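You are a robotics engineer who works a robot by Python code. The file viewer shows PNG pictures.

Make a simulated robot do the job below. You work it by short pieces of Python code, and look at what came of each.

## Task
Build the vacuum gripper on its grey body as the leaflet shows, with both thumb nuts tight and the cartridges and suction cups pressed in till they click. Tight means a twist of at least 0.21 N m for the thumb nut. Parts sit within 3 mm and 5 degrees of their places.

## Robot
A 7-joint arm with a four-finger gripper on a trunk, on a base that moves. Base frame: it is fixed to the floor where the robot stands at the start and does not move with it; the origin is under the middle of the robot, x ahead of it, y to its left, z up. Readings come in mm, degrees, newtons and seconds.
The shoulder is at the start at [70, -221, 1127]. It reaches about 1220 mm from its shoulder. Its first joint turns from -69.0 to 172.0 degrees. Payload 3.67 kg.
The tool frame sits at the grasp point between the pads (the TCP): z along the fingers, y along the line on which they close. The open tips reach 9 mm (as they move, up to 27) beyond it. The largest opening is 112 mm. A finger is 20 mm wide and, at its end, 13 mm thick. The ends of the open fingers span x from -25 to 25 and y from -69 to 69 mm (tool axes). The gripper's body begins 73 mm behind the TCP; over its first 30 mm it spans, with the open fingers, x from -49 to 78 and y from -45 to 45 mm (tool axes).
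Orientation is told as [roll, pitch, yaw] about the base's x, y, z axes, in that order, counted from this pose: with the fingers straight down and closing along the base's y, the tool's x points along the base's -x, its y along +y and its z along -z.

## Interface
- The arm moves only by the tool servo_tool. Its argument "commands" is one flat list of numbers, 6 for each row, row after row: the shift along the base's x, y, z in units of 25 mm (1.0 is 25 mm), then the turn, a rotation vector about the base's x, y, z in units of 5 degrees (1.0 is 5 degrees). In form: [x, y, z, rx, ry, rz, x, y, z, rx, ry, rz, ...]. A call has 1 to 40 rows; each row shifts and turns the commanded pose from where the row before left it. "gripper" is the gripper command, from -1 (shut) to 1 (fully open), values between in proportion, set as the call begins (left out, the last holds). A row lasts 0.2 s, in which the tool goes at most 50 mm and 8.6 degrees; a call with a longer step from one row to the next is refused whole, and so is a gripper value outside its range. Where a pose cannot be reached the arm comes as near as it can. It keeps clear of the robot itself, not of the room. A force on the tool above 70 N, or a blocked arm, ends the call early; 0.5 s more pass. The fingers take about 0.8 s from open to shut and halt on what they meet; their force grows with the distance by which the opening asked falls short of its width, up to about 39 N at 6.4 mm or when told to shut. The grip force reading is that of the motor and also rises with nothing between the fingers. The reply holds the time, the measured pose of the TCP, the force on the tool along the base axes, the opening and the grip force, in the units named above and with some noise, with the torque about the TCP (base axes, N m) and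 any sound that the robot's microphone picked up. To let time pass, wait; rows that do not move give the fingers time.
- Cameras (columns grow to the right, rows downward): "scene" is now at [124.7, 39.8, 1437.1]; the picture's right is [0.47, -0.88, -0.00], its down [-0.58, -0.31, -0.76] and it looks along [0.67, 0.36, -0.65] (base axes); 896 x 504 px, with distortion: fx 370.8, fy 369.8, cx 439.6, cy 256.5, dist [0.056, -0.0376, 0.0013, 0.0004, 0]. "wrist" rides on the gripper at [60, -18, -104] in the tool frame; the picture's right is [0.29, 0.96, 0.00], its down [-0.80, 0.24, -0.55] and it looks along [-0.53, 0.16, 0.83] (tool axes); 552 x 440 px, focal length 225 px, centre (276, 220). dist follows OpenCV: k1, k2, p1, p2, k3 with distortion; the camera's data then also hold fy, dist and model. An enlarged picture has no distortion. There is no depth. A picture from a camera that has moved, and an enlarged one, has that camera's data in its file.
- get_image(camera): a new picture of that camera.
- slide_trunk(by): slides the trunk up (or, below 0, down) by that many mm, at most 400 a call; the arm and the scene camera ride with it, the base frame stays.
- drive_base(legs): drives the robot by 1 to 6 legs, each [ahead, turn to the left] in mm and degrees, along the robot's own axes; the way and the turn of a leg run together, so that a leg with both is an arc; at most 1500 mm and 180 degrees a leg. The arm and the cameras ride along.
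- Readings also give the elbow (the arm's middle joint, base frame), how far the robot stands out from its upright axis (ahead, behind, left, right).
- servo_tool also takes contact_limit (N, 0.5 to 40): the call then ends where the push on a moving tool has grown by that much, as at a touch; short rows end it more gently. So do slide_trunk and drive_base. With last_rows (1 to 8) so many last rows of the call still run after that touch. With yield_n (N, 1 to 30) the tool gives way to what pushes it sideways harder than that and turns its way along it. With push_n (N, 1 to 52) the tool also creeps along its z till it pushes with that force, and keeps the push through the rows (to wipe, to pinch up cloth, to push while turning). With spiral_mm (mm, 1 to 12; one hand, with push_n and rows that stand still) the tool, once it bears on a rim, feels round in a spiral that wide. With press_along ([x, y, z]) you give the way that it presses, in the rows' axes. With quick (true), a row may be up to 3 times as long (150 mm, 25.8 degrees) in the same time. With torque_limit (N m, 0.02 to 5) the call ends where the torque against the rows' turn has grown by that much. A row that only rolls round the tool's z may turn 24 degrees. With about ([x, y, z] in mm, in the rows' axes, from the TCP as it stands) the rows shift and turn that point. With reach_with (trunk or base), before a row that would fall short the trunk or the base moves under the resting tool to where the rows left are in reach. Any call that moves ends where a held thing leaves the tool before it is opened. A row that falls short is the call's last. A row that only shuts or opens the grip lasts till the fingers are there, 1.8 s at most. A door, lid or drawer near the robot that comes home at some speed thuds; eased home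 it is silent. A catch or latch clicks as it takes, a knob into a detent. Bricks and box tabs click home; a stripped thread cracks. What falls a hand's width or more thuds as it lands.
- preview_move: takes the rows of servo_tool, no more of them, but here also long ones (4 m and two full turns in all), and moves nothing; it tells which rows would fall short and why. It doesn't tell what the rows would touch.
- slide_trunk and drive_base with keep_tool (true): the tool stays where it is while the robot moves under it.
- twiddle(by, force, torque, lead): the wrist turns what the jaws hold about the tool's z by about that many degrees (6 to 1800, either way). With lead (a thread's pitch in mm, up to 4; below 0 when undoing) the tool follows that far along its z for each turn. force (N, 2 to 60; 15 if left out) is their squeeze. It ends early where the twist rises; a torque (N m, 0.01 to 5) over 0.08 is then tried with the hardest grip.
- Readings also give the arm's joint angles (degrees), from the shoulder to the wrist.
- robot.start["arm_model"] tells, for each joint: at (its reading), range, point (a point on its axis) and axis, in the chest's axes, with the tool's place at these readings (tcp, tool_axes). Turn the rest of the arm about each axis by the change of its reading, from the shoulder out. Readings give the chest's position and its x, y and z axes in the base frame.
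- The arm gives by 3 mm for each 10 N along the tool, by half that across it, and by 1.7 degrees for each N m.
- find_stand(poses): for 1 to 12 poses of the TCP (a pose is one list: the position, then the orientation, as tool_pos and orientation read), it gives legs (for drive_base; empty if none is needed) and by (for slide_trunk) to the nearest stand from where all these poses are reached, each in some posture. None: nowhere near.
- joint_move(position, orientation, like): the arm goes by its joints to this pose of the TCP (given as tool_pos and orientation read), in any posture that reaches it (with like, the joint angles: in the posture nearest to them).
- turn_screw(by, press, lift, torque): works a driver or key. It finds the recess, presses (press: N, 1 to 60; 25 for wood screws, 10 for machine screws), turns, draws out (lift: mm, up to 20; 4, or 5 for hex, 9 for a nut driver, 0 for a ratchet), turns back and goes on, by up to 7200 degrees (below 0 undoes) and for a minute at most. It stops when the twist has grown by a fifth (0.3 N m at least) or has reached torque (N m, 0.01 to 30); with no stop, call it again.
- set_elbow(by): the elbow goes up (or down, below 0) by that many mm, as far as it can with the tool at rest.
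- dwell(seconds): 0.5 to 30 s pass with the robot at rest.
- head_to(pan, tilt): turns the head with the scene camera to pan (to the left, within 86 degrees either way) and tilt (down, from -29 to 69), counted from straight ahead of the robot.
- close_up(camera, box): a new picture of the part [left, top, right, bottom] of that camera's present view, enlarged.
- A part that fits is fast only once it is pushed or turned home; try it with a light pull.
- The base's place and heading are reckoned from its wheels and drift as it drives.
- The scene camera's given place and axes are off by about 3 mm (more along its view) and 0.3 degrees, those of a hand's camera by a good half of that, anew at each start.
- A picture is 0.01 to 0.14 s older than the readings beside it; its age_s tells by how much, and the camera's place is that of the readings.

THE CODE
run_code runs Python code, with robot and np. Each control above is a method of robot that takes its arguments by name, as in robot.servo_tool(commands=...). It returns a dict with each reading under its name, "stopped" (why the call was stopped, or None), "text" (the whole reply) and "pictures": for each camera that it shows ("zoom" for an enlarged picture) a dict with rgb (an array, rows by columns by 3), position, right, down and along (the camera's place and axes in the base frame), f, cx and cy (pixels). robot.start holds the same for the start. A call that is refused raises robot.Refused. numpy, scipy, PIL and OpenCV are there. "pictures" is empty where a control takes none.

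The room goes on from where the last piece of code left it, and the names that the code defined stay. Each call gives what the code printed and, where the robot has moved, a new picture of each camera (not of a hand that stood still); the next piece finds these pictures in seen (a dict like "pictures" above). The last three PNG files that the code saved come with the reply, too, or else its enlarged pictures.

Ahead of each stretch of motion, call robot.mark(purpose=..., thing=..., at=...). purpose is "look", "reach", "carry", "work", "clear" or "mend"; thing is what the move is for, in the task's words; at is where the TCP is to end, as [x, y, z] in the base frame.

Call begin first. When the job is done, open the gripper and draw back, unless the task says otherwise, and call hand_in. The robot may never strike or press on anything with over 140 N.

Request:
begin()

```text
The code runs in /workdir/runs/start0.
clock: 0.0
tool_pos: [446.0, 281.8, 1159.1]
orientation: [0.0, -0.1, 0.1]
force: [-0.3, 0.3, 0.2]
wrist_torque: [-0.02, 0.02, -0.03]
grip_width: 112.2
gripper_force: 0.1
joint angles: [120.9, 1.0, 93.1, 103.4, 120.8, 86.2, -77.7]
elbow: [514.4, -193.9, 1395.8]
trunk travel left (down, up): [-575.0, 265.0]
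robot x, y, heading: [0.9, 1.0, 0.1]
stands out: [605.0, 280.0, 360.0, 300.0]
chest position: [-0.3, -0.3, 1127.5]
chest axes: [[1.0, 0.0, -0.0002], [0.0, 1.0, 0.0001], [0.0002, -0.0001, 1.0]]
head pan, tilt: [28.2, 40.8]
at 0 s; pictures: scene, wrist
```

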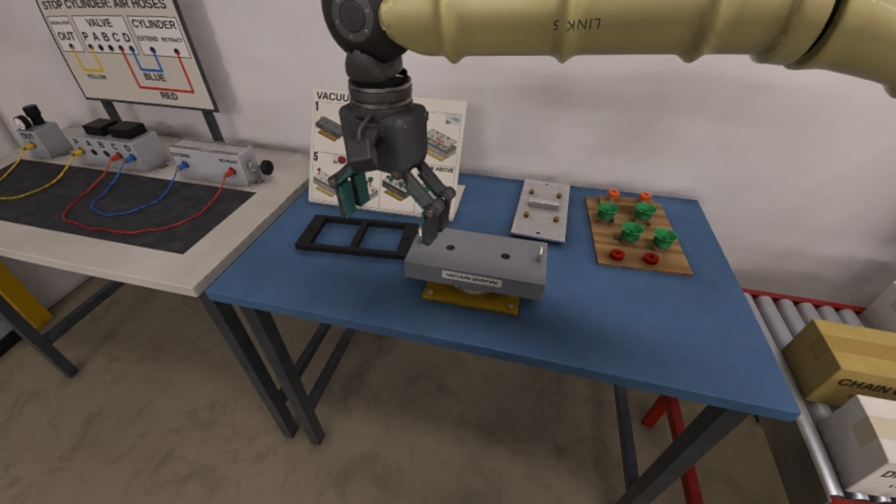

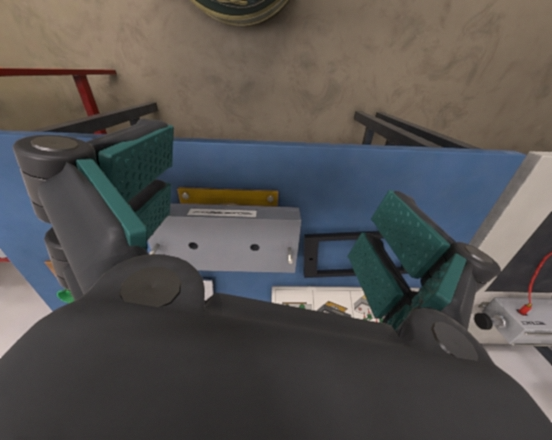

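```python
from PIL import Image
import json
def save(p,name):
    Image.fromarray(p['rgb']).save(name)
print(robot.start.keys())
print(robot.start['arm_model'])
for k,v in robot.start['pictures'].items():
    print(k,{a:b for a,b in v.items() if a!='rgb'})
z1=robot.close_up(camera='scene',box=[300,80,480,225])
z2=robot.close_up(camera='scene',box=[500,165,710,290])
z3=robot.close_up(camera='scene',box=[285,200,565,330])
for z in (z1,z2,z3):
    print({a:b for a,b in z['pictures']['zoom'].items() if a!='rgb'}, z['pictures']['zoom']['rgb'].shape)
```

```text
dict_keys(['stopped', 'text', 'clock', 'tool_pos', 'orientation', 'force', 'wrist_torque', 'grip_width', 'gripper_force', 'joint angles', 'elbow', 'trunk travel left (down, up)', 'robot x, y, heading', 'stands out', 'chest position', 'chest axes', 'head pan, tilt', 'pictures', 'arm_model'])
{'at': [120.85, 0.95, 93.09, 103.44, 120.8, 86.21, -77.66], 'range': [[-66.0, 170.0], [-23.0, 147.0], [-147.0, 147.0], [2.0, 144.0], [-164.0, 164.0], [-115.0, 115.0], [-172.0, 172.0]], 'point': [[69.8, -136.1, 0.1], [69.8, -221.4, 0.1], [203.7, -224.0, 80.1], [515.6, -193.5, 268.8], [513.4, -35.9, 277.4], [444.0, 282.3, 255.9], [444.1, 282.4, 200.9]], 'axis': [[0.0, -1.0, 0.0001], [0.513, -0.0001, -0.8584], [0.8583, -0.0166, 0.5129], [-0.513, -0.0539, 0.8567], [-0.2125, 0.9749, -0.066], [-0.977, -0.213, -0.0008], [0.0007, 0.0002, -1.0]], 'slides': [False, False, False, False, False, False, False], 'tcp': [444.2, 282.4, 34.4], 'tool_axes': [[-1.0, 0.0008, -0.0007], [0.0008, 1.0, 0.0002], [0.0007, 0.0002, -1.0]]}
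scene {'position': array([ 124.7,   39.8, 1437.1]), 'right': array([ 4.723e-01, -8.814e-01, -2.000e-04]), 'down': array([-0.5757, -0.3084, -0.7573]), 'along': array([ 0.6674,  0.3577, -0.6531]), 'f': 370.8, 'cx': 439.6, 'cy': 256.5, 'fy': 369.8, 'dist': array([ 0.056 , -0.0376,  0.0013,  0.0004,  0.    ]), 'model': 'radial', 'age_s': 0.018}
wrist {'position': array([ 384.1,  265.3, 1264.8]), 'right': array([-2.867e-01,  9.580e-01, -1.000e-04]), 'down': array([0.7973, 0.2387, 0.5544]), 'along': array([ 0.5312,  0.1588, -0.8322]), 'f': 224.7, 'cx': 276.0, 'cy': 220.0, 'age_s': 0.033}
{'position': array([ 124.7,   39.8, 1437.1]), 'right': array([ 4.723e-01, -8.814e-01, -2.000e-04]), 'down': array([-0.5757, -0.3084, -0.7573]), 'along': array([ 0.6674,  0.3577, -0.6531]), 'f': 1302.6, 'cx': 620.6, 'cy': 615.9, 'age_s': 0.018} (506, 896, 3)
{'position': array([ 124.7,   39.8, 1437.1]), 'right': array([ 4.723e-01, -8.814e-01, -2.000e-04]), 'down': array([-0.5757, -0.3084, -0.7573]), 'along': array([ 0.6674,  0.3577, -0.6531]), 'f': 1500.2, 'cx': -210.3, 'cy': 370.0, 'age_s': 0.018} (506, 896, 3)
{'position': array([ 124.7,   39.8, 1437.1]), 'right': array([ 4.723e-01, -8.814e-01, -2.000e-04]), 'down': array([-0.5757, -0.3084, -0.7573]), 'along': array([ 0.6674,  0.3577, -0.6531]), 'f': 1195.0, 'cx': 494.3, 'cy': 225.5, 'age_s': 0.018} (506, 896, 3)
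at 0 s; pictures: 002_zoom.png, 003_zoom.png, 004_zoom.png
```

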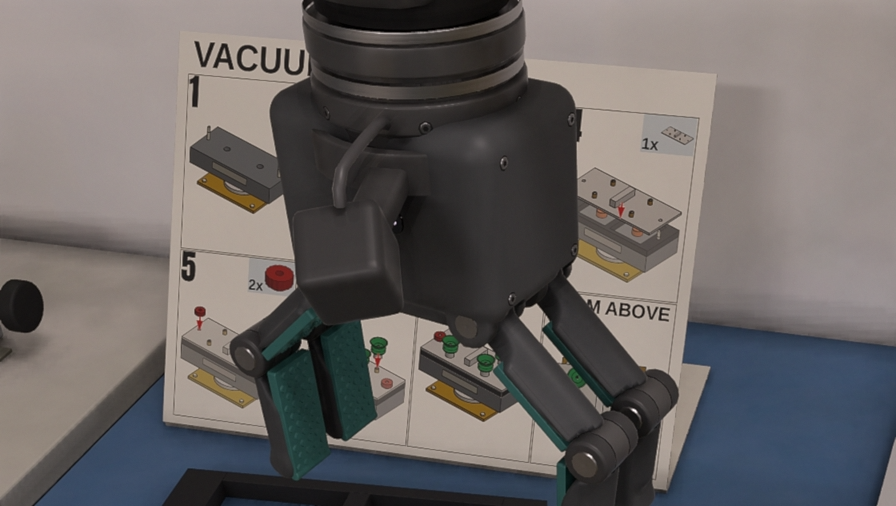

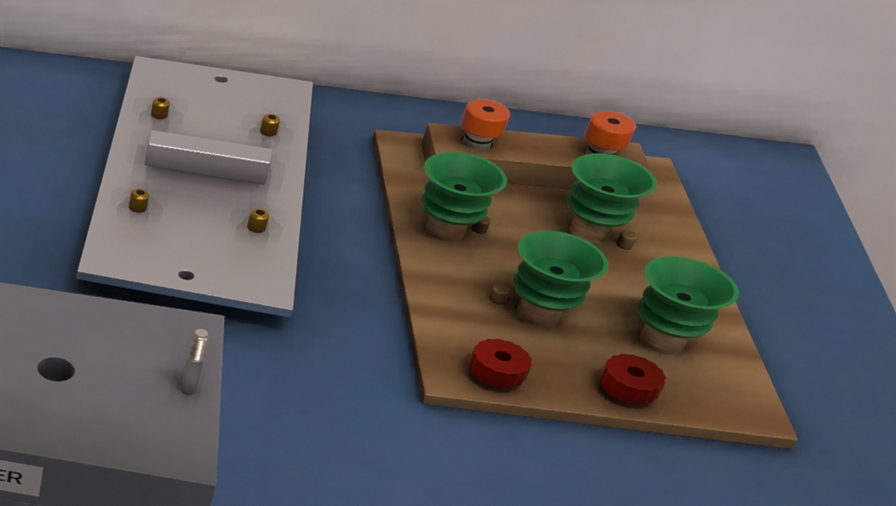

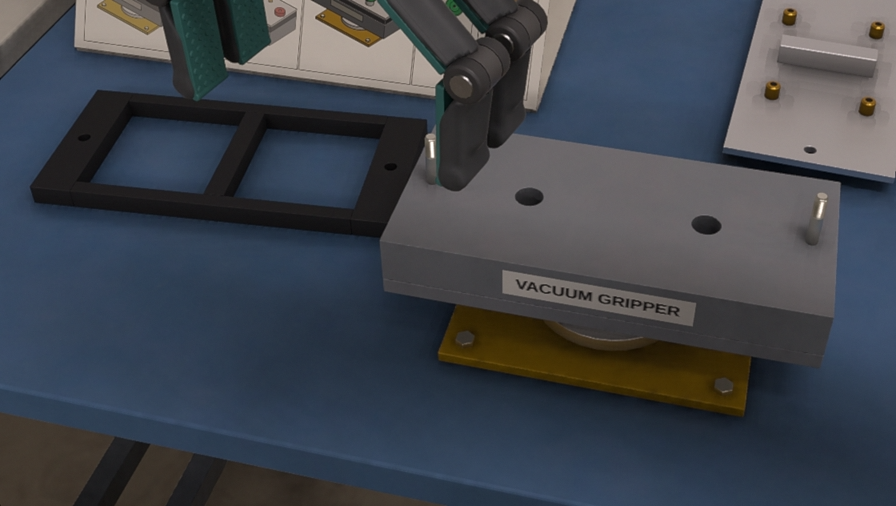

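```python
import cv2
def ray(p,u,v):
    f=p['f']; fy=p.get('fy',f)
    if 'dist' in p and p.get('dist') is not None:
        K=np.array([[f,0,p['cx']],[0,fy,p['cy']],[0,0,1.]])
        x,y=cv2.undistortPoints(np.array([[[u,v]]],float),K,np.array(p['dist'],float))[0,0]
    else:
        x,y=(u-p['cx'])/f,(v-p['cy'])/fy
    d=np.array(p['along'])+x*np.array(p['right'])+y*np.array(p['down'])
    return np.array(p['position'],float),d/np.linalg.norm(d)
def onz(p,u,v,z):
    o,d=ray(p,u,v); return o+d*(z-o[2])/d[2]
def tri(*obs):
    A=np.zeros((3,3));b=np.zeros(3);rs=[]
    for p,u,v in obs:
        o,d=ray(p,u,v);M=np.eye(3)-np.outer(d,d);A+=M;b+=M@o;rs.append((o,M))
    x=np.linalg.solve(A,b)
    return x,[round(float(np.linalg.norm(M@(x-o))),2) for o,M in rs]
def proj(p,X):
    d=np.array(X,float)-p['position'];z=d@p['along'];x=d@p['right']/z;y=d@p['down']/z
    if p.get('dist') is not None:
        k1,k2,p1,p2,k3=p['dist'];r2=x*x+y*y;c=1+k1*r2+k2*r2*r2+k3*r2**3
        x,y=x*c+2*p1*x*y+p2*(r2+2*x*x),y*c+p1*(r2+2*y*y)+2*p2*x*y
    return np.array([p['cx']+p['f']*x,p['cy']+p.get('fy',p['f'])*y])
def cu(cam,box):
    return robot.close_up(camera=cam,box=[int(round(b)) for b in box])['pictures']['zoom']
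S1=z1['pictures']['zoom'];S2=z2['pictures']['zoom'];S3=z3['pictures']['zoom']
W1=cu('wrist',[140,170,320,310])
W2=cu('wrist',[260,210,420,335])
print(W1['rgb'].shape)
np.set_printoptions(precision=1,suppress=True)
```

```text
(440, 552, 3)
at 0 s; pictures: 005_zoom.png, 006_zoom.png
```

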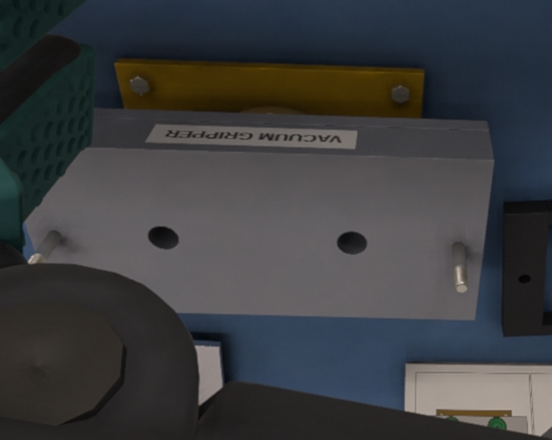

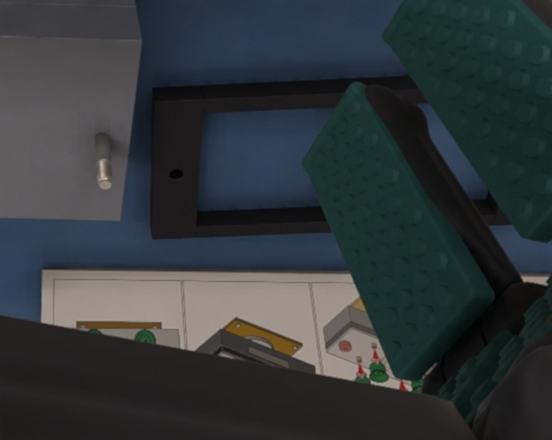

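```python
print('holeL',tri((S3,529,196.5),(W1,351.5,242.5)))
print('holeR',tri((S3,706,224.5),(W1,163.5,237.5)))
print('studL top',tri((S3,430.5,137),(W1,461.5,288)))
print('corner near L',tri((S3,381,238),(W1,493,159)))
print('boltL',tri((S3,465,338),(W1,400,94)))
print('boltR',tri((S3,724,385),(W1,139,85)))
print('gasket hole R',tri((S3,390.5,166.5),(W2,176,174)), tri((S3,390.5,166.5),(W1,524,279)))
print('yellow corner L',tri((S3,439,352),(W1,424,69)))
print('yellow corner R',tri((S3,745,406),(W1,115,63)))
```

```text
holeL (array([664.3, 305.3, 941.4]), [2.48, 2.48])
holeR (array([695.2, 193.9, 939.1]), [2.07, 2.07])
studL top (array([648., 369., 978.]), [2.6, 2.6])
corner near L (array([574.6, 362.9, 952. ]), [2.98, 2.98])
boltL (array([591.8, 314. , 872.1]), [2.17, 2.17])
boltR (array([636.2, 151.4, 868.1]), [2.04, 2.04])
gasket hole R (array([712.5, 446.2, 881.7]), [2.65, 2.65]) (array([712.3, 445.9, 882.1]), [2.46, 2.46])
yellow corner L (array([570.1, 322.4, 874.6]), [3.46, 3.46])
yellow corner R (array([626.5, 134.6, 866.4]), [2.88, 2.88])
at 0 s; pictures: none, as the robot has not moved
```

```python
S0=robot.start['pictures']['scene']
T=865
for n,(u,v,z) in dict(tableNL=(205,292,T),tableNR=(801,413,T),tableFR=(697,200,T)).items(): print(n,onz(S0,u,v,z))
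for n,(u,v,z) in dict(cart1=(488,109,T+55),cart2=(614,121,T+55),cup1=(464,174,T+55),cup2=(612,176,T+55),cup3=(562,255,T+55),cup4=(690,283,T+55),nut1=(503,356,T+22),nut2=(636,372,T+22),
   plH1=(221,79,T+15),plH2=(186,275,T+15),bNL=(424,397,T+10),bNR=(796,438,T+10),bFL=(375,131,T+10)).items(): print(n,onz(S2,u,v,z))
for n,(u,v,z) in dict(gL=(84,137.5,T+12),gR=(390.5,166.5,T+12),leafL=(75,50,T),leafR=(537,110,T)).items(): print(n,onz(S3,u,v,z))
print(robot.start['text'])
```

```text
tableNL [376.8 733.2 865. ]
tableNR [ 645.8 -323.   865. ]
tableFR [1266.4 -168.6  865. ]
cart1 [1103.9   40.9  920. ]
cart2 [1127.   -34.1  920. ]
cup1 [1015.6   41.5  920. ]
cup2 [1056.6  -39.9  920. ]
cup3 [954.2 -23.1 920. ]
cup4 [960.  -90.4 920. ]
nut1 [888.7 -10.  887. ]
nut2 [909.3 -77.9 887. ]
plH1 [1131.4  220.4  880. ]
plH2 [887.5 172.7 880. ]
bNL [846.9  22.5 875. ]
bNR [ 908.  -162.5  875. ]
bFL [1120.5  106.3  875. ]
gL [638.3 680.3 877. ]
gR [720.4 448.7 877. ]
leafL [743.7 791.9 865. ]
leafR [854.7 391.  865. ]
clock: 0.0
tool_pos: [446.0, 281.8, 1159.1]
orientation: [0.0, -0.1, 0.1]
force: [-0.3, 0.3, 0.2]
wrist_torque: [-0.02, 0.02, -0.03]
grip_width: 112.2
gripper_force: 0.1
joint angles: [120.9, 1.0, 93.1, 103.4, 120.8, 86.2, -77.7]
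elbow: [514.4, -193.9, 1395.8]
trunk travel left (down, up): [-575.0, 265.0]
robot x, y, heading: [0.9, 1.0, 0.1]
stands out: [605.0, 280.0, 360.0, 300.0]
chest position: [-0.3, -0.3, 1127.5]
chest axes: [[1.0, 0.0, -0.0002], [0.0, 1.0, 0.0001], [0.0002, -0.0001, 1.0]]
head pan, tilt: [28.2, 40.8]
at 0 s; pictures: none, as the robot has not moved
```

```python
Y=14.5
poses=[[1104,41,910,0,0,Y],[1127,-34,910,0,0,Y],[680,565,875,0,0,Y],[680,565,1020,0,0,Y],[1010,196,890,0,0,Y-90],[680,250,980,0,0,Y],[909,-78,880,0,0,Y],[648,369,990,0,0,Y],[712,130,990,0,0,Y],[1127,-34,1020,0,0,Y]]
r=robot.find_stand(poses=poses); print(r['text'])
for i,p in enumerate(poses):
    print(p, robot.find_stand(poses=[p])['text'])
```

```text
legs: [[0.0, 26.6], [335.4, 0.0], [0.0, -26.6]]
by: 0.0
[1104, 41, 910, 0, 0, 14.5] legs: [[300.0, 0.0]]
by: 0.0
[1127, -34, 910, 0, 0, 14.5] legs: [[300.0, 0.0]]
by: 0.0
[680, 565, 875, 0, 0, 14.5] legs: [[0.0, 45.0], [212.1, 0.0], [0.0, -45.0]]
by: 0.0
[680, 565, 1020, 0, 0, 14.5] legs: [[0.0, 45.0], [212.1, 0.0], [0.0, -45.0]]
by: 0.0
[1010, 196, 890, 0, 0, -75.5] legs: [[0.0, 18.4], [237.2, 0.0], [0.0, -18.4]]
by: 0.0
[680, 250, 980, 0, 0, 14.5] legs: []
by: 0.0
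[909, -78, 880, 0, 0, 14.5] legs: [[75.0, 0.0]]
by: 0.0
[648, 369, 990, 0, 0, 14.5] legs: [[75.0, 0.0]]
by: 0.0
[712, 130, 990, 0, 0, 14.5] legs: []
by: 0.0
[1127, -34, 1020, 0, 0, 14.5] legs: [[300.0, 0.0]]
by: 0.0
at 0 s; pictures: scene, wrist
```

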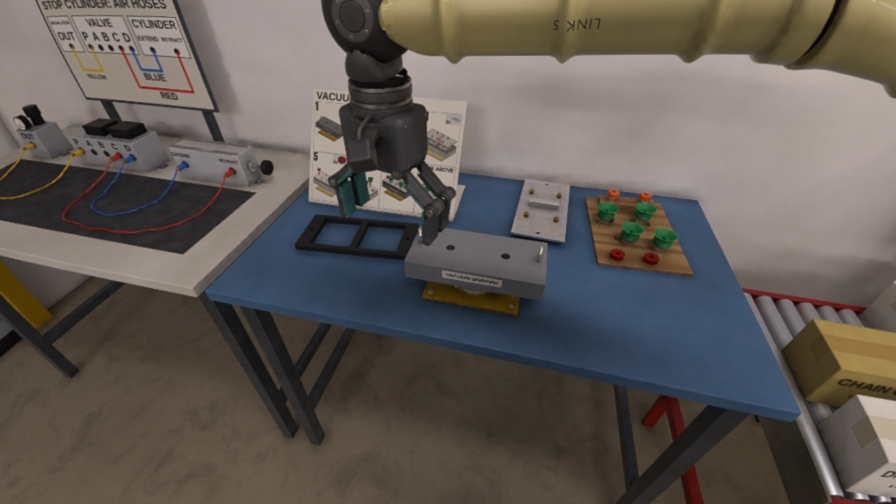

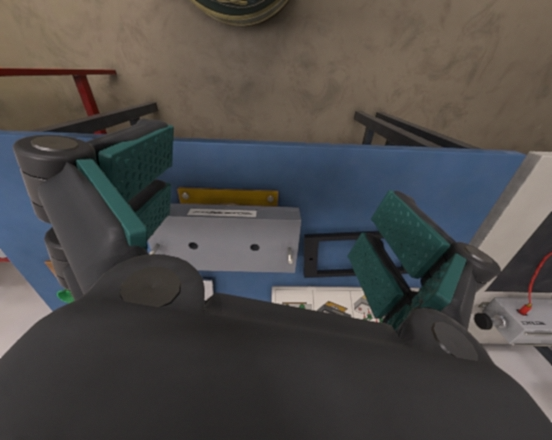

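```python
from scipy.spatial.transform import Rotation as Rot
R0=np.diag([-1.,1,-1])
def Rtool(o): return Rot.from_euler('xyz',o,degrees=True).as_matrix()@R0
cur=robot.start
def rowto(P,o,st=None):
    st=st or cur
    d=(np.array(P,float)-np.array(st['tool_pos']))/25
    rv=Rot.from_matrix(Rtool(o)@Rtool(st['orientation']).T).as_rotvec(degrees=True)/5
    return list(map(float,np.r_[d,rv]))
def rel(P,B,th):
    c,s=np.cos(np.radians(th)),np.sin(np.radians(th))
    d=np.array(P[:2])-B
    return [c*d[0]+s*d[1],-s*d[0]+c*d[1],P[2]]
for L,th in [(250,25),(280,25)]:
    t=np.radians(th);B=np.array([L/t*np.sin(t),L/t*(1-np.cos(t))]);print('---',L,th,B)
    for p in poses:
        q=rel(p[:3],B,th)
        r=robot.preview_move(commands=rowto(q,[0,0,p[5]-th]))
        print(np.round(q),p[5]-th,r['text'].replace('\n',' | ')[:200])
W0=robot.start['pictures']['wrist']
for z in (0,100,200,300): print(z,onz(W0,240,25,z),onz(W0,192,0,z),onz(W0,288,0,z))
```

```text
--- 250 25 [242.1  53.7]
[ 776. -376.  910.] -10.5 every row is in reach
[ 765. -453.  910.] -10.5 every row is in reach
[613. 278. 875.] -10.5 every row is in reach
[ 613.  278. 1020.] -10.5 every row is in reach
[ 756. -196.  890.] -100.5 every row is in reach
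[480.  -7. 980.] -10.5 every row is in reach
[ 549. -401.  880.] -10.5 every row is in reach
[501. 114. 990.] -10.5 every row is in reach
[ 458. -129.  990.] -10.5 every row is in reach
[ 765. -453. 1020.] -10.5 every row is in reach
--- 280 25 [271.2  60.1]
[ 747. -369.  910.] -10.5 every row is in reach
[ 736. -447.  910.] -10.5 every row is in reach
[584. 285. 875.] -10.5 every row is in reach
[ 584.  285. 1020.] -10.5 every row is in reach
[ 727. -189.  890.] -100.5 every row is in reach
[451.  -1. 980.] -10.5 every row is in reach
[ 520. -395.  880.] -10.5 every row is in reach
[472. 121. 990.] -10.5 every row is in reach
[ 429. -123.  990.] -10.5 every row is in reach
[ 736. -447. 1020.] -10.5 every row is in reach
0 [273.6  70.9   0. ] [ 253.3 -133.     0. ] [140.6 243.5   0. ]
100 [282.3  86.3 100. ] [ 263.6 -101.5  100. ] [159.8 245.2 100. ]
200 [291.  101.7 200. ] [273.9 -70.1 200. ] [179.1 246.9 200. ]
300 [299.8 117.  300. ] [284.3 -38.6 300. ] [198.3 248.6 300. ]
at 0 s; pictures: scene, wrist
```

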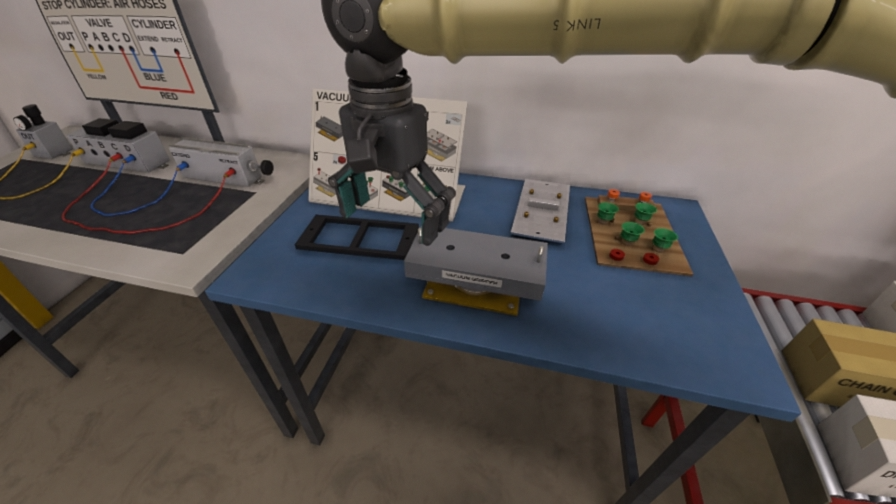

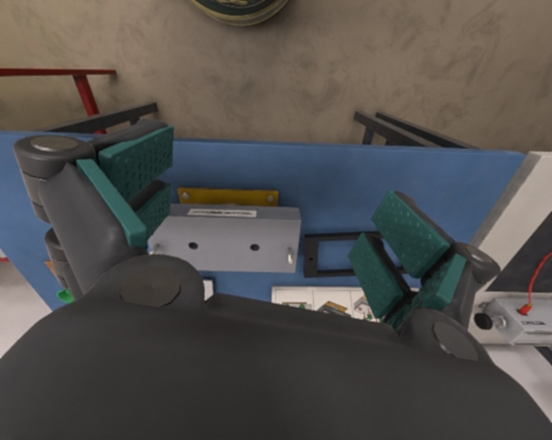

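```python
robot.mark(purpose="reach",thing="vacuum gripper parts on the bench",at=[527,498,1159])
r=robot.drive_base(legs=[[250,25]]); print(r['text'])
r=robot.head_to(pan=0,tilt=45); print(r['text']); cur=r
```

```text
clock: 2.4
tool_pos: [535.4, 494.8, 1160.0]
orientation: [0.0, 0.0, 24.5]
force: [0.3, -0.6, -0.2]
wrist_torque: [0.04, -0.01, 0.0]
grip_width: 112.2
gripper_force: 0.2
joint angles: [120.8, 1.0, 93.1, 103.5, 120.8, 86.2, -77.6]
elbow: [798.9, 92.5, 1395.8]
trunk travel left (down, up): [-575.0, 265.0]
robot x, y, heading: [245.4, 56.1, 24.6]
stands out: [605.0, 280.0, 360.0, 300.0]
chest position: [248.1, 54.2, 1127.8]
chest axes: [[0.91, 0.4146, 0.0], [-0.4146, 0.91, 0.0003], [0.0001, -0.0003, 1.0]]
head pan, tilt: [28.2, 40.8]
clock: 3.7
tool_pos: [535.5, 495.1, 1159.8]
orientation: [0.0, 0.0, 24.5]
force: [-0.5, -1.1, 0.3]
wrist_torque: [-0.02, 0.0, 0.02]
grip_width: 112.2
gripper_force: 0.1
joint angles: [120.8, 1.0, 93.1, 103.5, 120.8, 86.2, -77.6]
elbow: [796.7, 92.8, 1393.7]
trunk travel left (down, up): [-575.0, 265.0]
robot x, y, heading: [245.4, 56.1, 24.6]
stands out: [605.0, 280.0, 360.0, 300.0]
chest position: [248.2, 54.4, 1127.8]
chest axes: [[0.91, 0.4146, -0.0002], [-0.4146, 0.91, 0.0001], [0.0002, 0.0, 1.0]]
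head pan, tilt: [0.0, 44.9]
at 4 s; pictures: scene, wrist
```

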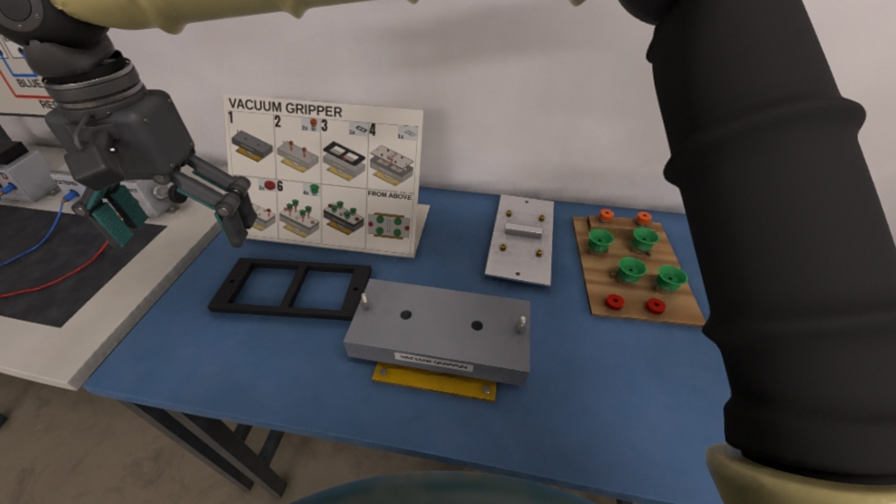

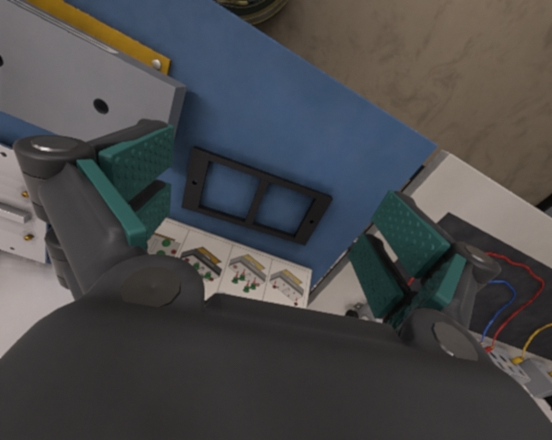

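```python
SA=seen['scene'];WA=seen['wrist']
L1=cu('scene',[220,95,370,185])
L2=cu('scene',[290,100,440,190])
L3=cu('scene',[235,170,425,262])
```

```text
at 4 s; pictures: 043_zoom.png, 044_zoom.png, 045_zoom.png
```

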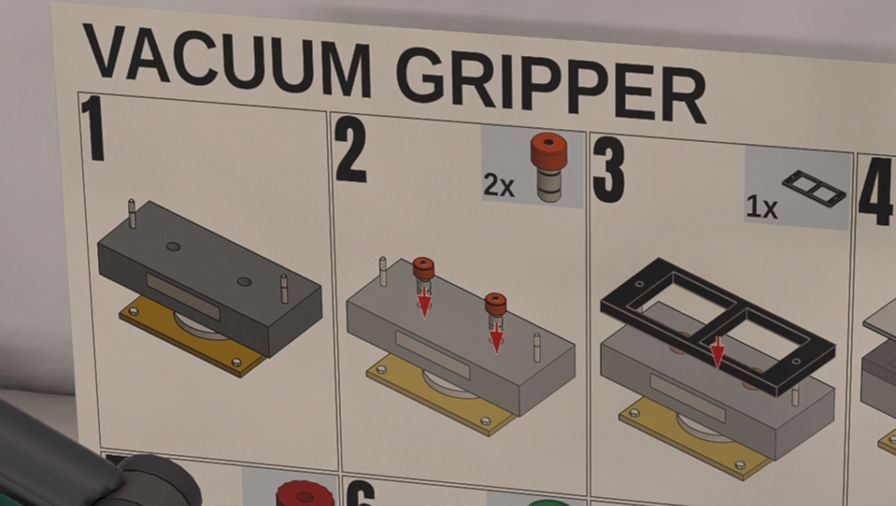

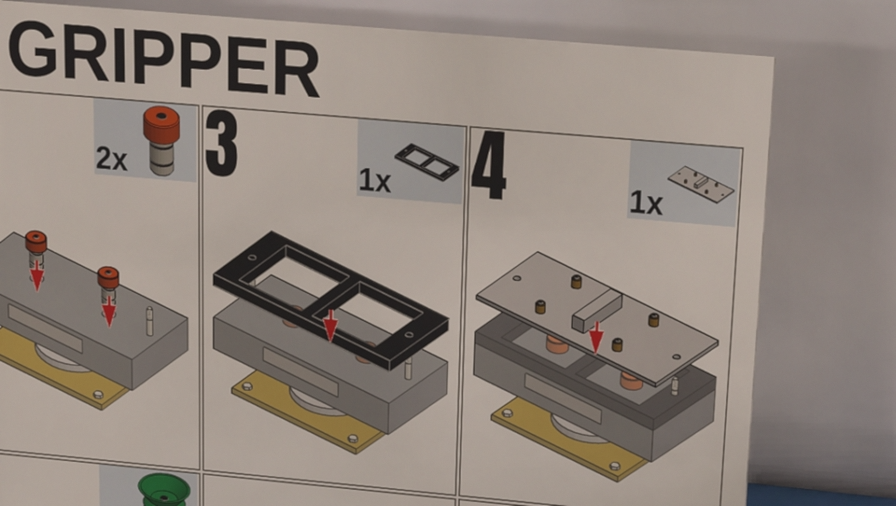

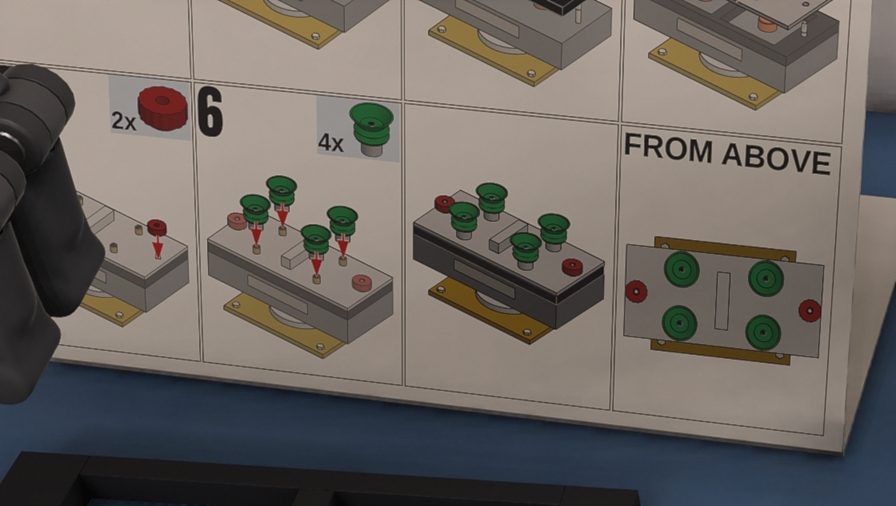

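```python
A1=cu('scene',[565,195,705,275])
A2=cu('scene',[565,250,715,335])
A3=cu('scene',[335,270,545,405])
```

```text
at 4 s; pictures: 046_zoom.png, 047_zoom.png, 048_zoom.png
```

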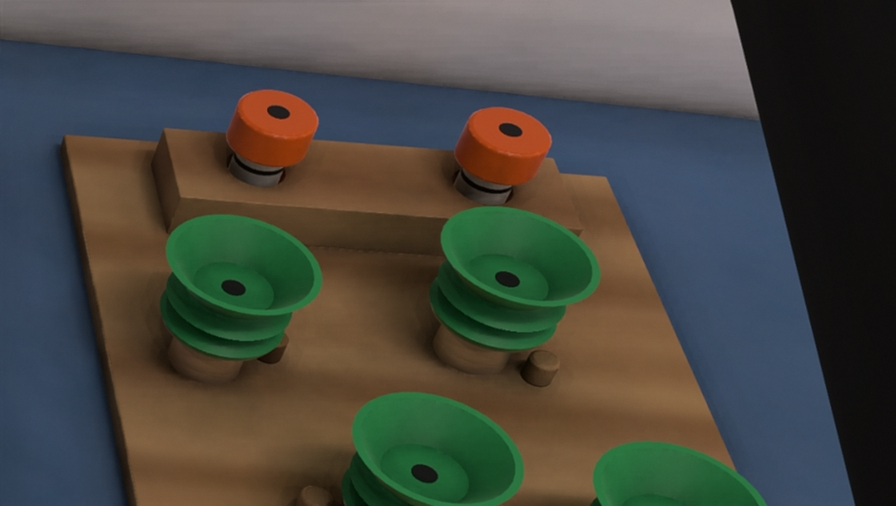

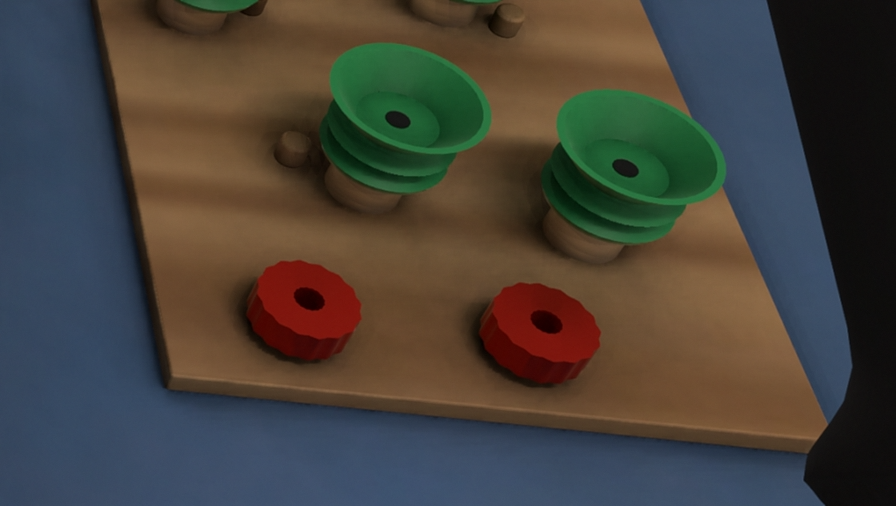

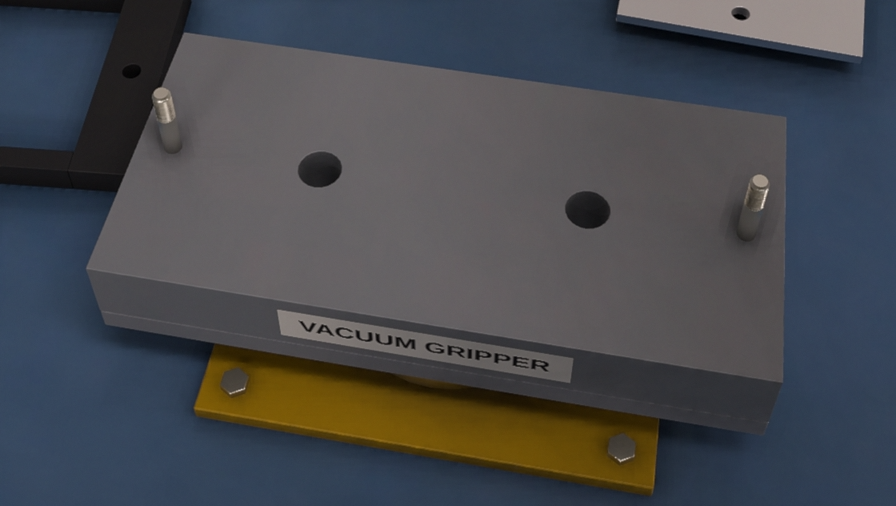

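```python
A4=cu('scene',[200,240,380,335])
A5=cu('scene',[440,190,610,290])
WA1=cu('wrist',[170,120,345,260])
```

```text
at 4 s; pictures: 049_zoom.png, 050_zoom.png, 051_zoom.png
```

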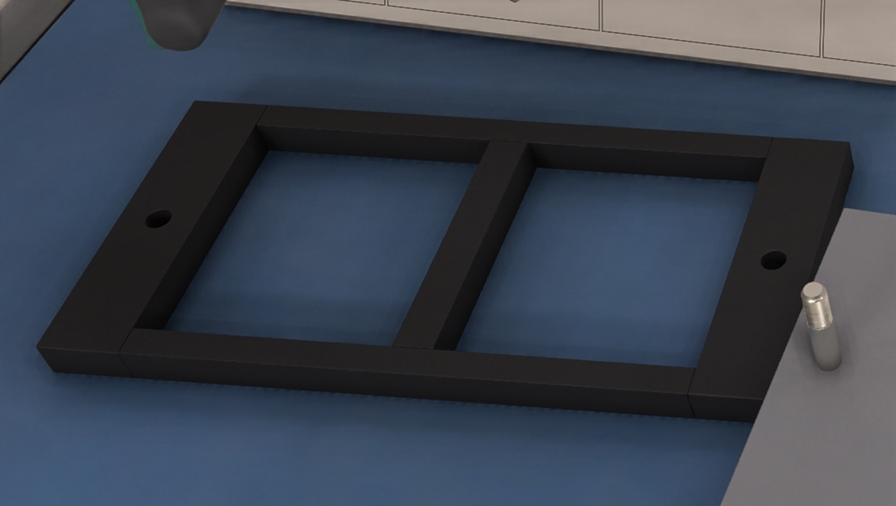

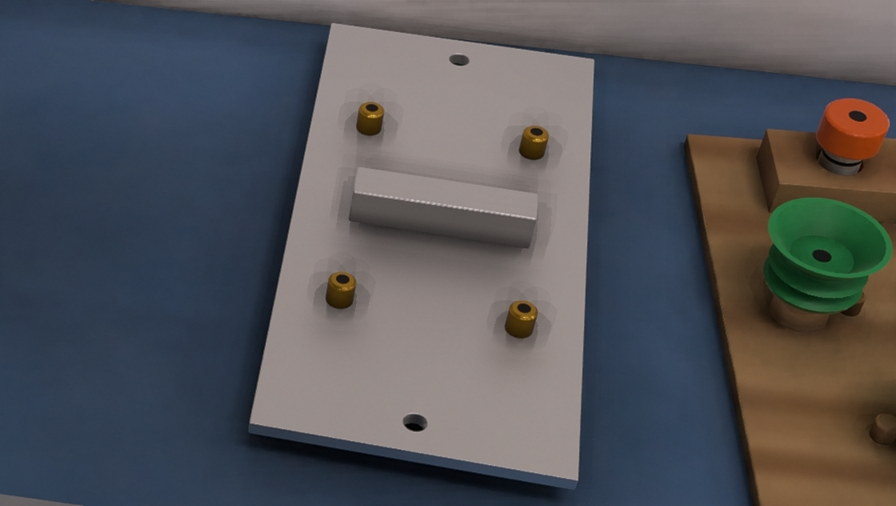

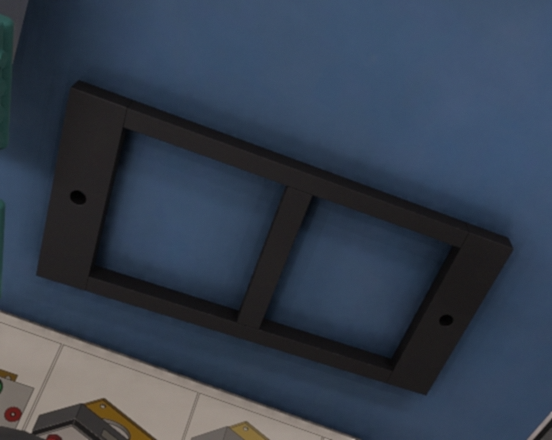

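```python
WA2=cu('wrist',[0,20,200,180])
print('gL',tri((A4,158.5,218.5),(WA1,446,320)))
print('gR',tri((A4,773.5,260),(WA1,78,197)))
print('g NL',tri((A4,38,347),(WA1,512,248)))
print('g FL',tri((A4,195,101),(WA1,428,394)))
print('g FR',tri((A4,849,142),(WA1,37,274)))
print('two scene views:')
print('holeL',tri((S3,529,196.5),(A3,320,169)))
print('holeR',tri((S3,706,224.5),(A3,588,209.5)))
print('cart1',tri((S2,488,109),(A1,278,112)))
print('cart2',tri((S2,614,121),(A1,511,130)))
```

```text
gL (array([642.1, 686.9, 871.3]), [2.87, 2.87])
gR (array([727.5, 455.1, 868.1]), [2.08, 2.08])
g NL (array([575.2, 675.7, 875.1]), [2.59, 2.59])
g FL (array([699.3, 728.1, 866.3]), [3.66, 3.66])
g FR (array([794.6, 462.7, 866.8]), [2.33, 2.33])
two scene views:
holeL (array([673.8, 308.4, 935.7]), [0.33, 0.33])
holeR (array([702.7, 195.4, 935.2]), [0.41, 0.41])
cart1 (array([1136.2,   41.6,  902.5]), [0.76, 0.76])
cart2 (array([1161.7,  -36. ,  901.5]), [0.87, 0.87])
at 4 s; pictures: 052_zoom.png
```

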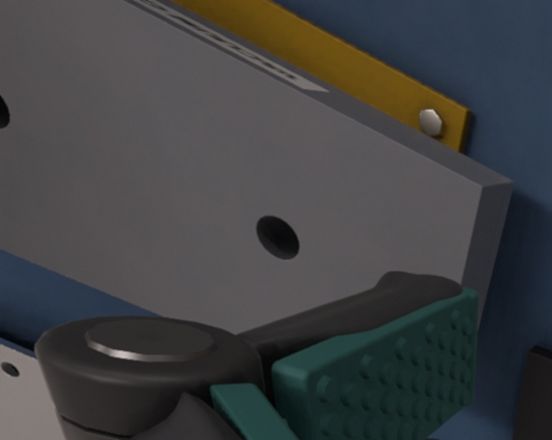

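```python
print('holeL',tri((A3,320,169),(WA2,278,237)))
print('boltL',tri((A3,234.5,381),(WA2,431,122)))
print('cornerNL',tri((A3,87,268),(WA2,482,185)))
print('wrist-wrist holeL',tri((W1,351.5,242.5),(WA2,278,237)))
print('wrist-wrist gR',tri((W2,176,174),(WA1,78,197)))
for zb in (930,935,940):
    pts={n:onz(A3,u,v,zb) for n,(u,v) in dict(NL=(87,268),NR=(783,381),FR=(787,117),FL=(186,33),hL=(320,169),hR=(588,209.5),sL=(172,146),sR=(747.5,232)).items()}
    print(zb,{k:v[:2] for k,v in pts.items()})
    d=lambda a,b:round(float(np.linalg.norm(pts[a]-pts[b])),1)
    print(d('NL','NR'),d('FL','FR'),d('NL','FL'),d('NR','FR'),d('hL','hR'),d('sL','sR'))
for zb in (865,870,875):
    pts={n:onz(A4,u,v,zb) for n,(u,v) in dict(NL=(38,347),FR=(849,142),FL=(195,101),hL=(158.5,218.5),hR=(773.5,260),r1=(489,141),r2=(527,143),r3=(393,346),r4=(434,348)).items()}
    print('gasket',zb,{k:v[:2] for k,v in pts.items()})
    print(d('FL','FR'),d('NL','FL'),d('hL','hR'),d('r1','r2'),d('r3','r4'),d('r1','r3'))
for zb in (860,865,870,875):
    pts={n:onz(A5,u,v,zb) for n,(u,v) in dict(NL=(250,424),NR=(578,481),FR=(594,59),FL=(332,24),hF=(459,59.5),hN=(415,422)).items()}
    print('plate',zb,{k:v[:2] for k,v in pts.items()})
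    print(d('NL','NR'),d('FL','FR'),d('NL','FL'),d('NR','FR'),d('hF','hN'))
```

```text
holeL (array([670.2, 307.6, 937.8]), [1.87, 1.87])
boltL (array([599.6, 317.9, 864.8]), [1.99, 1.99])
cornerNL (array([586.9, 370.6, 938.2]), [2.38, 2.38])
wrist-wrist holeL (array([669.5, 306.9, 933.3]), [1.05, 1.05])
wrist-wrist gR (array([726.4, 455.7, 863.8]), [1.15, 1.15])
930 {'NL': array([593.2, 375. ]), 'NR': array([662.9, 100.2]), 'FR': array([790.4, 132.2]), 'FL': array([721. , 407.1]), 'hL': array([677.3, 311.1]), 'hR': array([706.1, 196.7]), 'sL': array([661. , 376.9]), 'sR': array([723.3, 131.5])}
283.4 283.6 131.9 131.5 117.9 253.1
935 {'NL': array([590.9, 372.3]), 'NR': array([659.9, 100.3]), 'FR': array([786.2, 131.9]), 'FL': array([717.5, 404.1]), 'hL': array([674.2, 309. ]), 'hR': array([702.7, 195.9]), 'sL': array([658.1, 374.2]), 'sR': array([719.8, 131.3])}
280.6 280.7 130.5 130.2 116.7 250.6
940 {'NL': array([588.6, 369.7]), 'NR': array([657. , 100.4]), 'FR': array([782. , 131.7]), 'FL': array([714. , 401.2]), 'hL': array([671.1, 307. ]), 'hR': array([699.3, 195. ]), 'sL': array([655.2, 371.5]), 'sR': array([716.2, 131.1])}
277.8 277.9 129.2 128.9 115.5 248.1
gasket 865 {'NL': array([581.5, 685.2]), 'FR': array([798.9, 464.8]), 'FL': array([704.3, 730.4]), 'hL': array([648.2, 693.4]), 'hR': array([732. , 457.6]), 'r1': array([737.3, 601.3]), 'r2': array([742.9, 586.2]), 'r3': array([637.2, 564.1]), 'r4': array([642.8, 549.5])}
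282.0 130.9 250.3 16.1 15.7 106.8
gasket 870 {'NL': array([579.6, 680.1]), 'FR': array([795.1, 461.6]), 'FL': array([701.3, 724.9]), 'hL': array([645.8, 688.2]), 'hR': array([728.8, 454.5]), 'r1': array([734., 597.]), 'r2': array([739.6, 582. ]), 'r3': array([634.8, 560.1]), 'r4': array([640.4, 545.6])}
279.5 129.7 248.1 16.0 15.6 105.9
gasket 875 {'NL': array([577.7, 675. ]), 'FR': array([791.3, 458.5]), 'FL': array([698.3, 719.4]), 'hL': array([643.3, 683.1]), 'hR': array([725.5, 451.4]), 'r1': array([730.8, 592.6]), 'r2': array([736.3, 577.8]), 'r3': array([632.4, 556.1]), 'r4': array([637.9, 541.7])}
277.0 128.6 245.8 15.9 15.4 104.9
plate 860 {'NL': array([880.6, 239.2]), 'NR': array([906. , 109.1]), 'FR': array([1190.1,  164.5]), 'FL': array([1164. ,  294.9]), 'hF': array([1161.3,  226.8]), 'hN': array([910. , 177.5])}
132.6 133.0 288.7 289.6 256.1
plate 865 {'NL': array([876.2, 238. ]), 'NR': array([901.2, 109.1]), 'FR': array([1182.9,  164. ]), 'FL': array([1157. ,  293.2]), 'hF': array([1154.4,  225.7]), 'hN': array([905.2, 176.9])}
131.4 131.8 286.2 287.0 253.9
plate 870 {'NL': array([871.7, 236.9]), 'NR': array([896.5, 109. ]), 'FR': array([1175.7,  163.5]), 'FL': array([1150. ,  291.6]), 'hF': array([1147.4,  224.7]), 'hN': array([900.5, 176.3])}
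130.3 130.6 283.7 284.5 251.6
plate 875 {'NL': array([867.2, 235.8]), 'NR': array([891.8, 109. ]), 'FR': array([1168.5,  163. ]), 'FL': array([1143.,  290.]), 'hF': array([1140.5,  223.7]), 'hN': array([895.7, 175.7])}
129.1 129.5 281.2 281.9 249.4
at 4 s; pictures: none, as the robot has not moved
```

```python
F1=cu('wrist',[60,110,230,250])
F2=cu('wrist',[330,180,500,335])
aa=np.array([np.cos(np.radians(14.2)),np.sin(np.radians(14.2)),0]);ll=np.array([-aa[1],aa[0],0])
for u,v in [(100,50),(700,114)]:
    P=onz(A1,u,v,850);print('far edge',P,P@aa)
def circ(p,pts,z):
    Q=np.array([onz(p,u,v,z)[:2] for u,v in pts])
    A=np.c_[2*Q,np.ones(len(Q))];s=np.linalg.lstsq(A,(Q**2).sum(1),rcond=None)[0]
    return s[:2],2*np.sqrt(s[2]+s[0]**2+s[1]**2)
print(circ(A1,[(238,104),(275,90),(318,120),(285,137),(250,125)],902))
print(circ(A1,[(167,245),(225,214),(321,275),(265,315),(195,290)],905))
print(circ(A3,[(298,170),(342,168),(320,151),(320,187)],935.5))
for u,v in [(224,95),(423,110),(415,257),(430,206)]:
    print(onz(SA,u,v,850), onz(SA,u,v,1130))
```

```text
far edge [1224.   107.1  850. ] 1212.8386303571392
far edge [1279.8 -116.7  850. ] 1212.0472597616538
(array([1135.5,   42.2]), np.float64(27.710267731160933))
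(array([1042.6,   42.6]), np.float64(49.77286510015689))
(array([674. , 308.9]), np.float64(19.090561938905573))
[1356.2 1468.9  850. ] [ 879.6  813.5 1130. ]
[1562.2  720.1  850. ] [ 986.4  425.5 1130. ]
[873.4 399.4 850. ] [ 629.5  259.4 1130. ]
[1054.9  449.4  850. ] [ 723.5  285.2 1130. ]
at 4 s; pictures: 053_zoom.png, 054_zoom.png
```

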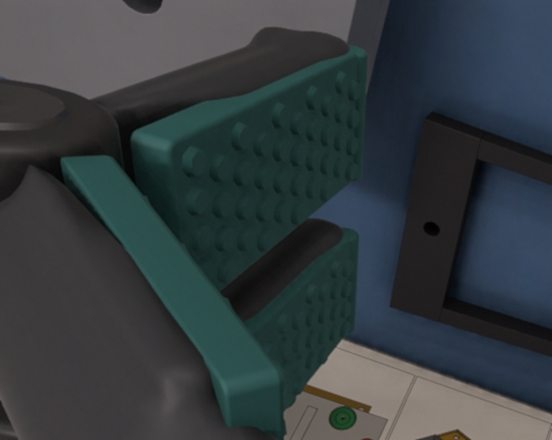

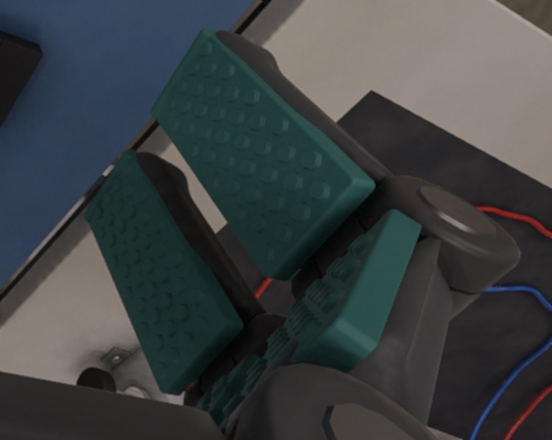

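```python
def totool(p,st):
    R=Rtool(st['orientation']);q=dict(p)
    q['position']=R.T@(np.array(p['position'])-np.array(st['tool_pos']))
    for k in('right','down','along'): q[k]=R.T@np.array(p[k])
    return q
def onplane(p,u,v,ax,val):
    o,d=ray(p,u,v);return o+d*(val-o[ax])/d[ax]
np.set_printoptions(precision=2,suppress=True)
f1=totool(F1,cur);f2=totool(F2,cur)
print(f1['position'],f1['right'],f1['down'],f1['along'])
w=totool(W0,robot.start);print(w['position'],w['right'],w['down'],w['along'])
for u,v in [(366,52),(363,178),(358,235),(354,335),(168,148)]: print('-y',onplane(f1,u,v,1,-56.1))
for u,v in [(204,30),(150,112),(128,151),(84,213),(357,180),(268,276),(228,330),(163,392)]: print('+y',onplane(f2,u,v,1,56.1))
```

```text
[  60.29  -17.03 -105.1 ] [0.29 0.96 0.  ] [-0.8   0.24 -0.55] [-0.53  0.16  0.83]
[  61.74  -16.39 -105.81] [ 0.29  0.96 -0.  ] [-0.8   0.24 -0.55] [-0.53  0.16  0.83]
-y [ 25.93 -56.1    5.11]
-y [  5.43 -56.1    6.27]
-y [ -4.65 -56.1    5.18]
-y [-25.93 -56.1    5.41]
-y [ 27.12 -56.1  -42.17]
+y [26.63 56.1   2.94]
+y [ 7.13 56.1   3.33]
+y [-2.56 56.1   2.43]
+y [-22.14  56.1    3.74]
+y [ 27.71  56.1  -42.07]
+y [  9.13  56.1  -42.02]
+y [ -1.76  56.1  -43.24]
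+y [-19.85  56.1  -42.29]
at 4 s; pictures: none, as the robot has not moved
```

```python
for i in range(4):
    r=robot.get_image(camera='wrist');p=r['pictures']['wrist']
    print(r.get('tool_pos'),r.get('orientation'),p['position'],np.round(p['along'],4).tolist())
print(r.keys(), r['text'])
print(WA['position'],F1['position'],F2['position'],WA1['position'],cur['tool_pos'])
```

```text
None None [ 487.7  454.6 1264.9] [0.4177, 0.3654, -0.8319]
None None [ 487.7  454.6 1264.9] [0.4177, 0.3654, -0.8319]
None None [ 487.7  454.6 1264.9] [0.4177, 0.3654, -0.8319]
None None [ 487.7  454.6 1264.9] [0.4177, 0.3654, -0.8319]
dict_keys(['stopped', 'text', 'taken', 'pictures']) taken
[ 487.7  454.6 1264.9] [ 487.7  454.6 1264.9] [ 487.7  454.6 1264.9] [ 487.7  454.6 1264.9] [535.5, 495.1, 1159.8]
at 4 s; pictures: none, as the robot has not moved
```

```python
from scipy.optimize import least_squares
Cn=np.array([60.,-18,-104]);al=np.array([-60.,18,94]);al/=np.linalg.norm(al);ri=np.array([18.,60,0]);ri/=np.linalg.norm(ri);dn=np.cross(al,ri)
Mn=np.c_[ri,dn,al]
def toolpose(p):
    M=np.c_[p['right'],p['down'],p['along']];U,_,Vt=np.linalg.svd(M@Mn.T);R=U@Vt
    return np.array(p['position'])-R@Cn,R
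def rpy(R): return Rot.from_matrix(R@R0).as_euler('xyz',degrees=True)
for p,s in((W0,robot.start),(WA,cur)):
    P,R=toolpose(p);print(P,rpy(R),s['tool_pos'],s['orientation'])
def intool(p,dc=np.zeros(3)):
    q=dict(p);q['position']=Cn+dc;q['right']=ri;q['down']=dn;q['along']=al;return q
obs=[(F1,366,52,1,-1,0),(F1,363,178,2,-1,0),(F1,358,235,-2,-1,0),(F1,354,335,-1,-1,0),(F2,204,30,1,1,0),(F2,150,112,2,1,0),(F2,128,151,-2,1,0),(F2,84,213,-1,1,0)]
def res(x):
    out=[]
    for p,u,v,k,s,_ in obs:
        X=[np.sign(k)*(25 if abs(k)==1 else 5),s*x[3],x[4]]
        out+=list(proj(intool(p,np.r_[x[:2],0]),X)-[u,v])
    return out
s=least_squares(res,[0,0,0,56,6]);print(s.x,np.round(s.fun,1))
```

```text
[ 444.1   283.24 1160.79] [-0.01  0.01 -0.04] [446.0, 281.8, 1159.1] [0.0, -0.1, 0.1]
[ 534.89  495.87 1160.93] [-0.01 -0.03 24.51] [535.5, 495.1, 1159.8] [0.0, 0.0, 24.5]
[  -1.27    0.35 -394.22   56.04    4.83] [ 1.2 -0.4 -1.6  0.8  0.9 -1.1  0.5 -4.6  0.4 -0.5  0.2  2.  -1.8  0.3
 -0.5  4.8]
at 4 s; pictures: none, as the robot has not moved
```

```python
log=[]
def gcmd(w): return float(np.clip(2*w/112.2-1,-1,1))
def state(r):
    global cur,CP,CR
    cur=r
    p=r['pictures'].get('wrist') if r.get('pictures') else None
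    if p is None: p=robot.get_image(camera='wrist')['pictures']['wrist']
    CP,CR=toolpose(p)
    log.append((np.array(r['tool_pos']),np.array(r['orientation']),CP,CR))
    print('stopped:',r['stopped'],'| t',r['clock'],'| tcp',r['tool_pos'],r['orientation'],'| camtcp',CP,rpy(CR),'| F',r['force'],'T',r['wrist_torque'],'| w',r['grip_width'],r['gripper_force'],'| q',r['joint angles'])
    extra=[l for l in r['text'].split('\n') if l.split(':')[0] not in ('clock','tool_pos','orientation','force','wrist_torque','grip_width','gripper_force','joint angles','elbow','trunk travel left (down, up)','robot x, y, heading','stands out','chest position','chest axes','head pan, tilt')]
    if extra: print('   >>',extra)
    return r
def pathrows(P0,R0_,wps,R1,vmax=45,amax=14,blend=35,rot_span=(0,1),maxrot=7.5):
    pts=[np.array(P0,float)]+[np.array(w,float) for w in wps]
    dense=[pts[0]]
    for i in range(1,len(pts)-1):
        a,b,c=pts[i-1],pts[i],pts[i+1]
        la,lc=np.linalg.norm(b-a),np.linalg.norm(c-b)
        bl=blend[i-1] if isinstance(blend,(list,tuple)) else blend
        ra=min(bl,la*0.5);rc=min(bl,lc*0.5)
        s=b+(a-b)/la*ra;e=b+(c-b)/lc*rc
        for t in np.linspace(0,1,15): dense.append((1-t)**2*s+2*t*(1-t)*b+t*t*e)
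    dense.append(pts[-1]);dense=np.array(dense)
    s=np.r_[0,np.cumsum(np.linalg.norm(np.diff(dense,axis=0),axis=1))];L=s[-1]
    rv=Rot.from_matrix(R1@R0_.T).as_rotvec(degrees=True)
    for n in range(2,41):
        k=np.arange(n);v=np.minimum(np.minimum((k+0.6)*amax,(n-k-0.4)*amax),vmax)
        if v.sum()<L: continue
        fr=np.r_[0,np.cumsum(v)]/v.sum()
        u=np.clip((fr-rot_span[0])/(rot_span[1]-rot_span[0]),0,1)
        if np.max(np.diff(u))*np.linalg.norm(rv)<=maxrot: break
    P=np.c_[[np.interp(fr*L,s,dense[:,j]) for j in range(3)]].T
    rows=np.c_[np.diff(P,axis=0)/25,np.outer(np.diff(u),rv)/5]
    return [float(x) for x in rows.ravel()]
def go(wps,o,w=None,preview=False,vmax=45,amax=14,blend=35,rot_span=(0,1),still=0,**kw):
    if np.ndim(wps)==1: wps=[wps]
    R1=Rtool(o) if np.ndim(o)==1 else o
    rows=pathrows(CP,CR,wps,R1,vmax,amax,blend,rot_span)+[0.]*6*still
    if preview: print(len(rows)//6,robot.preview_move(commands=rows)['text']);return
    if w is not None: kw['gripper']=gcmd(w)
    return state(robot.servo_tool(commands=rows,**kw))
state(cur)
Y=14.2
go([1128,46,990],[0,0,Y],preview=True)
robot.mark(purpose="reach",thing="first cartridge",at=[1136,42,916])
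go([[900,225,1110],[1128,46,990]],[0,0,Y],w=52,blend=120)
```

```text
stopped: None | t 3.7 | tcp [535.5, 495.1, 1159.8] [0.0, 0.0, 24.5] | camtcp [ 534.89  495.87 1160.93] [-0.01 -0.03 24.51] | F [-0.5, -1.1, 0.3] T [-0.02, 0.0, 0.02] | w 112.2 0.1 | q [120.8, 1.0, 93.1, 103.5, 120.8, 86.2, -77.6]
20 every row is in reach
stopped: None | t 8.9 | tcp [1126.0, 44.6, 989.1] [0.0, -0.1, 14.3] | camtcp [1126.19   44.38  988.83] [-0.1  -0.15 14.33] | F [0.8, 0.1, 0.2] T [-0.05, -0.01, -0.01] | w 51.4 0.1 | q [105.8, 55.0, 77.1, 92.3, 98.8, 89.7, -133.5]
   >> ["joints allow a turn about the tool's z of: [310.0, -40.0]"]
at 9 s; pictures: scene, wrist
```

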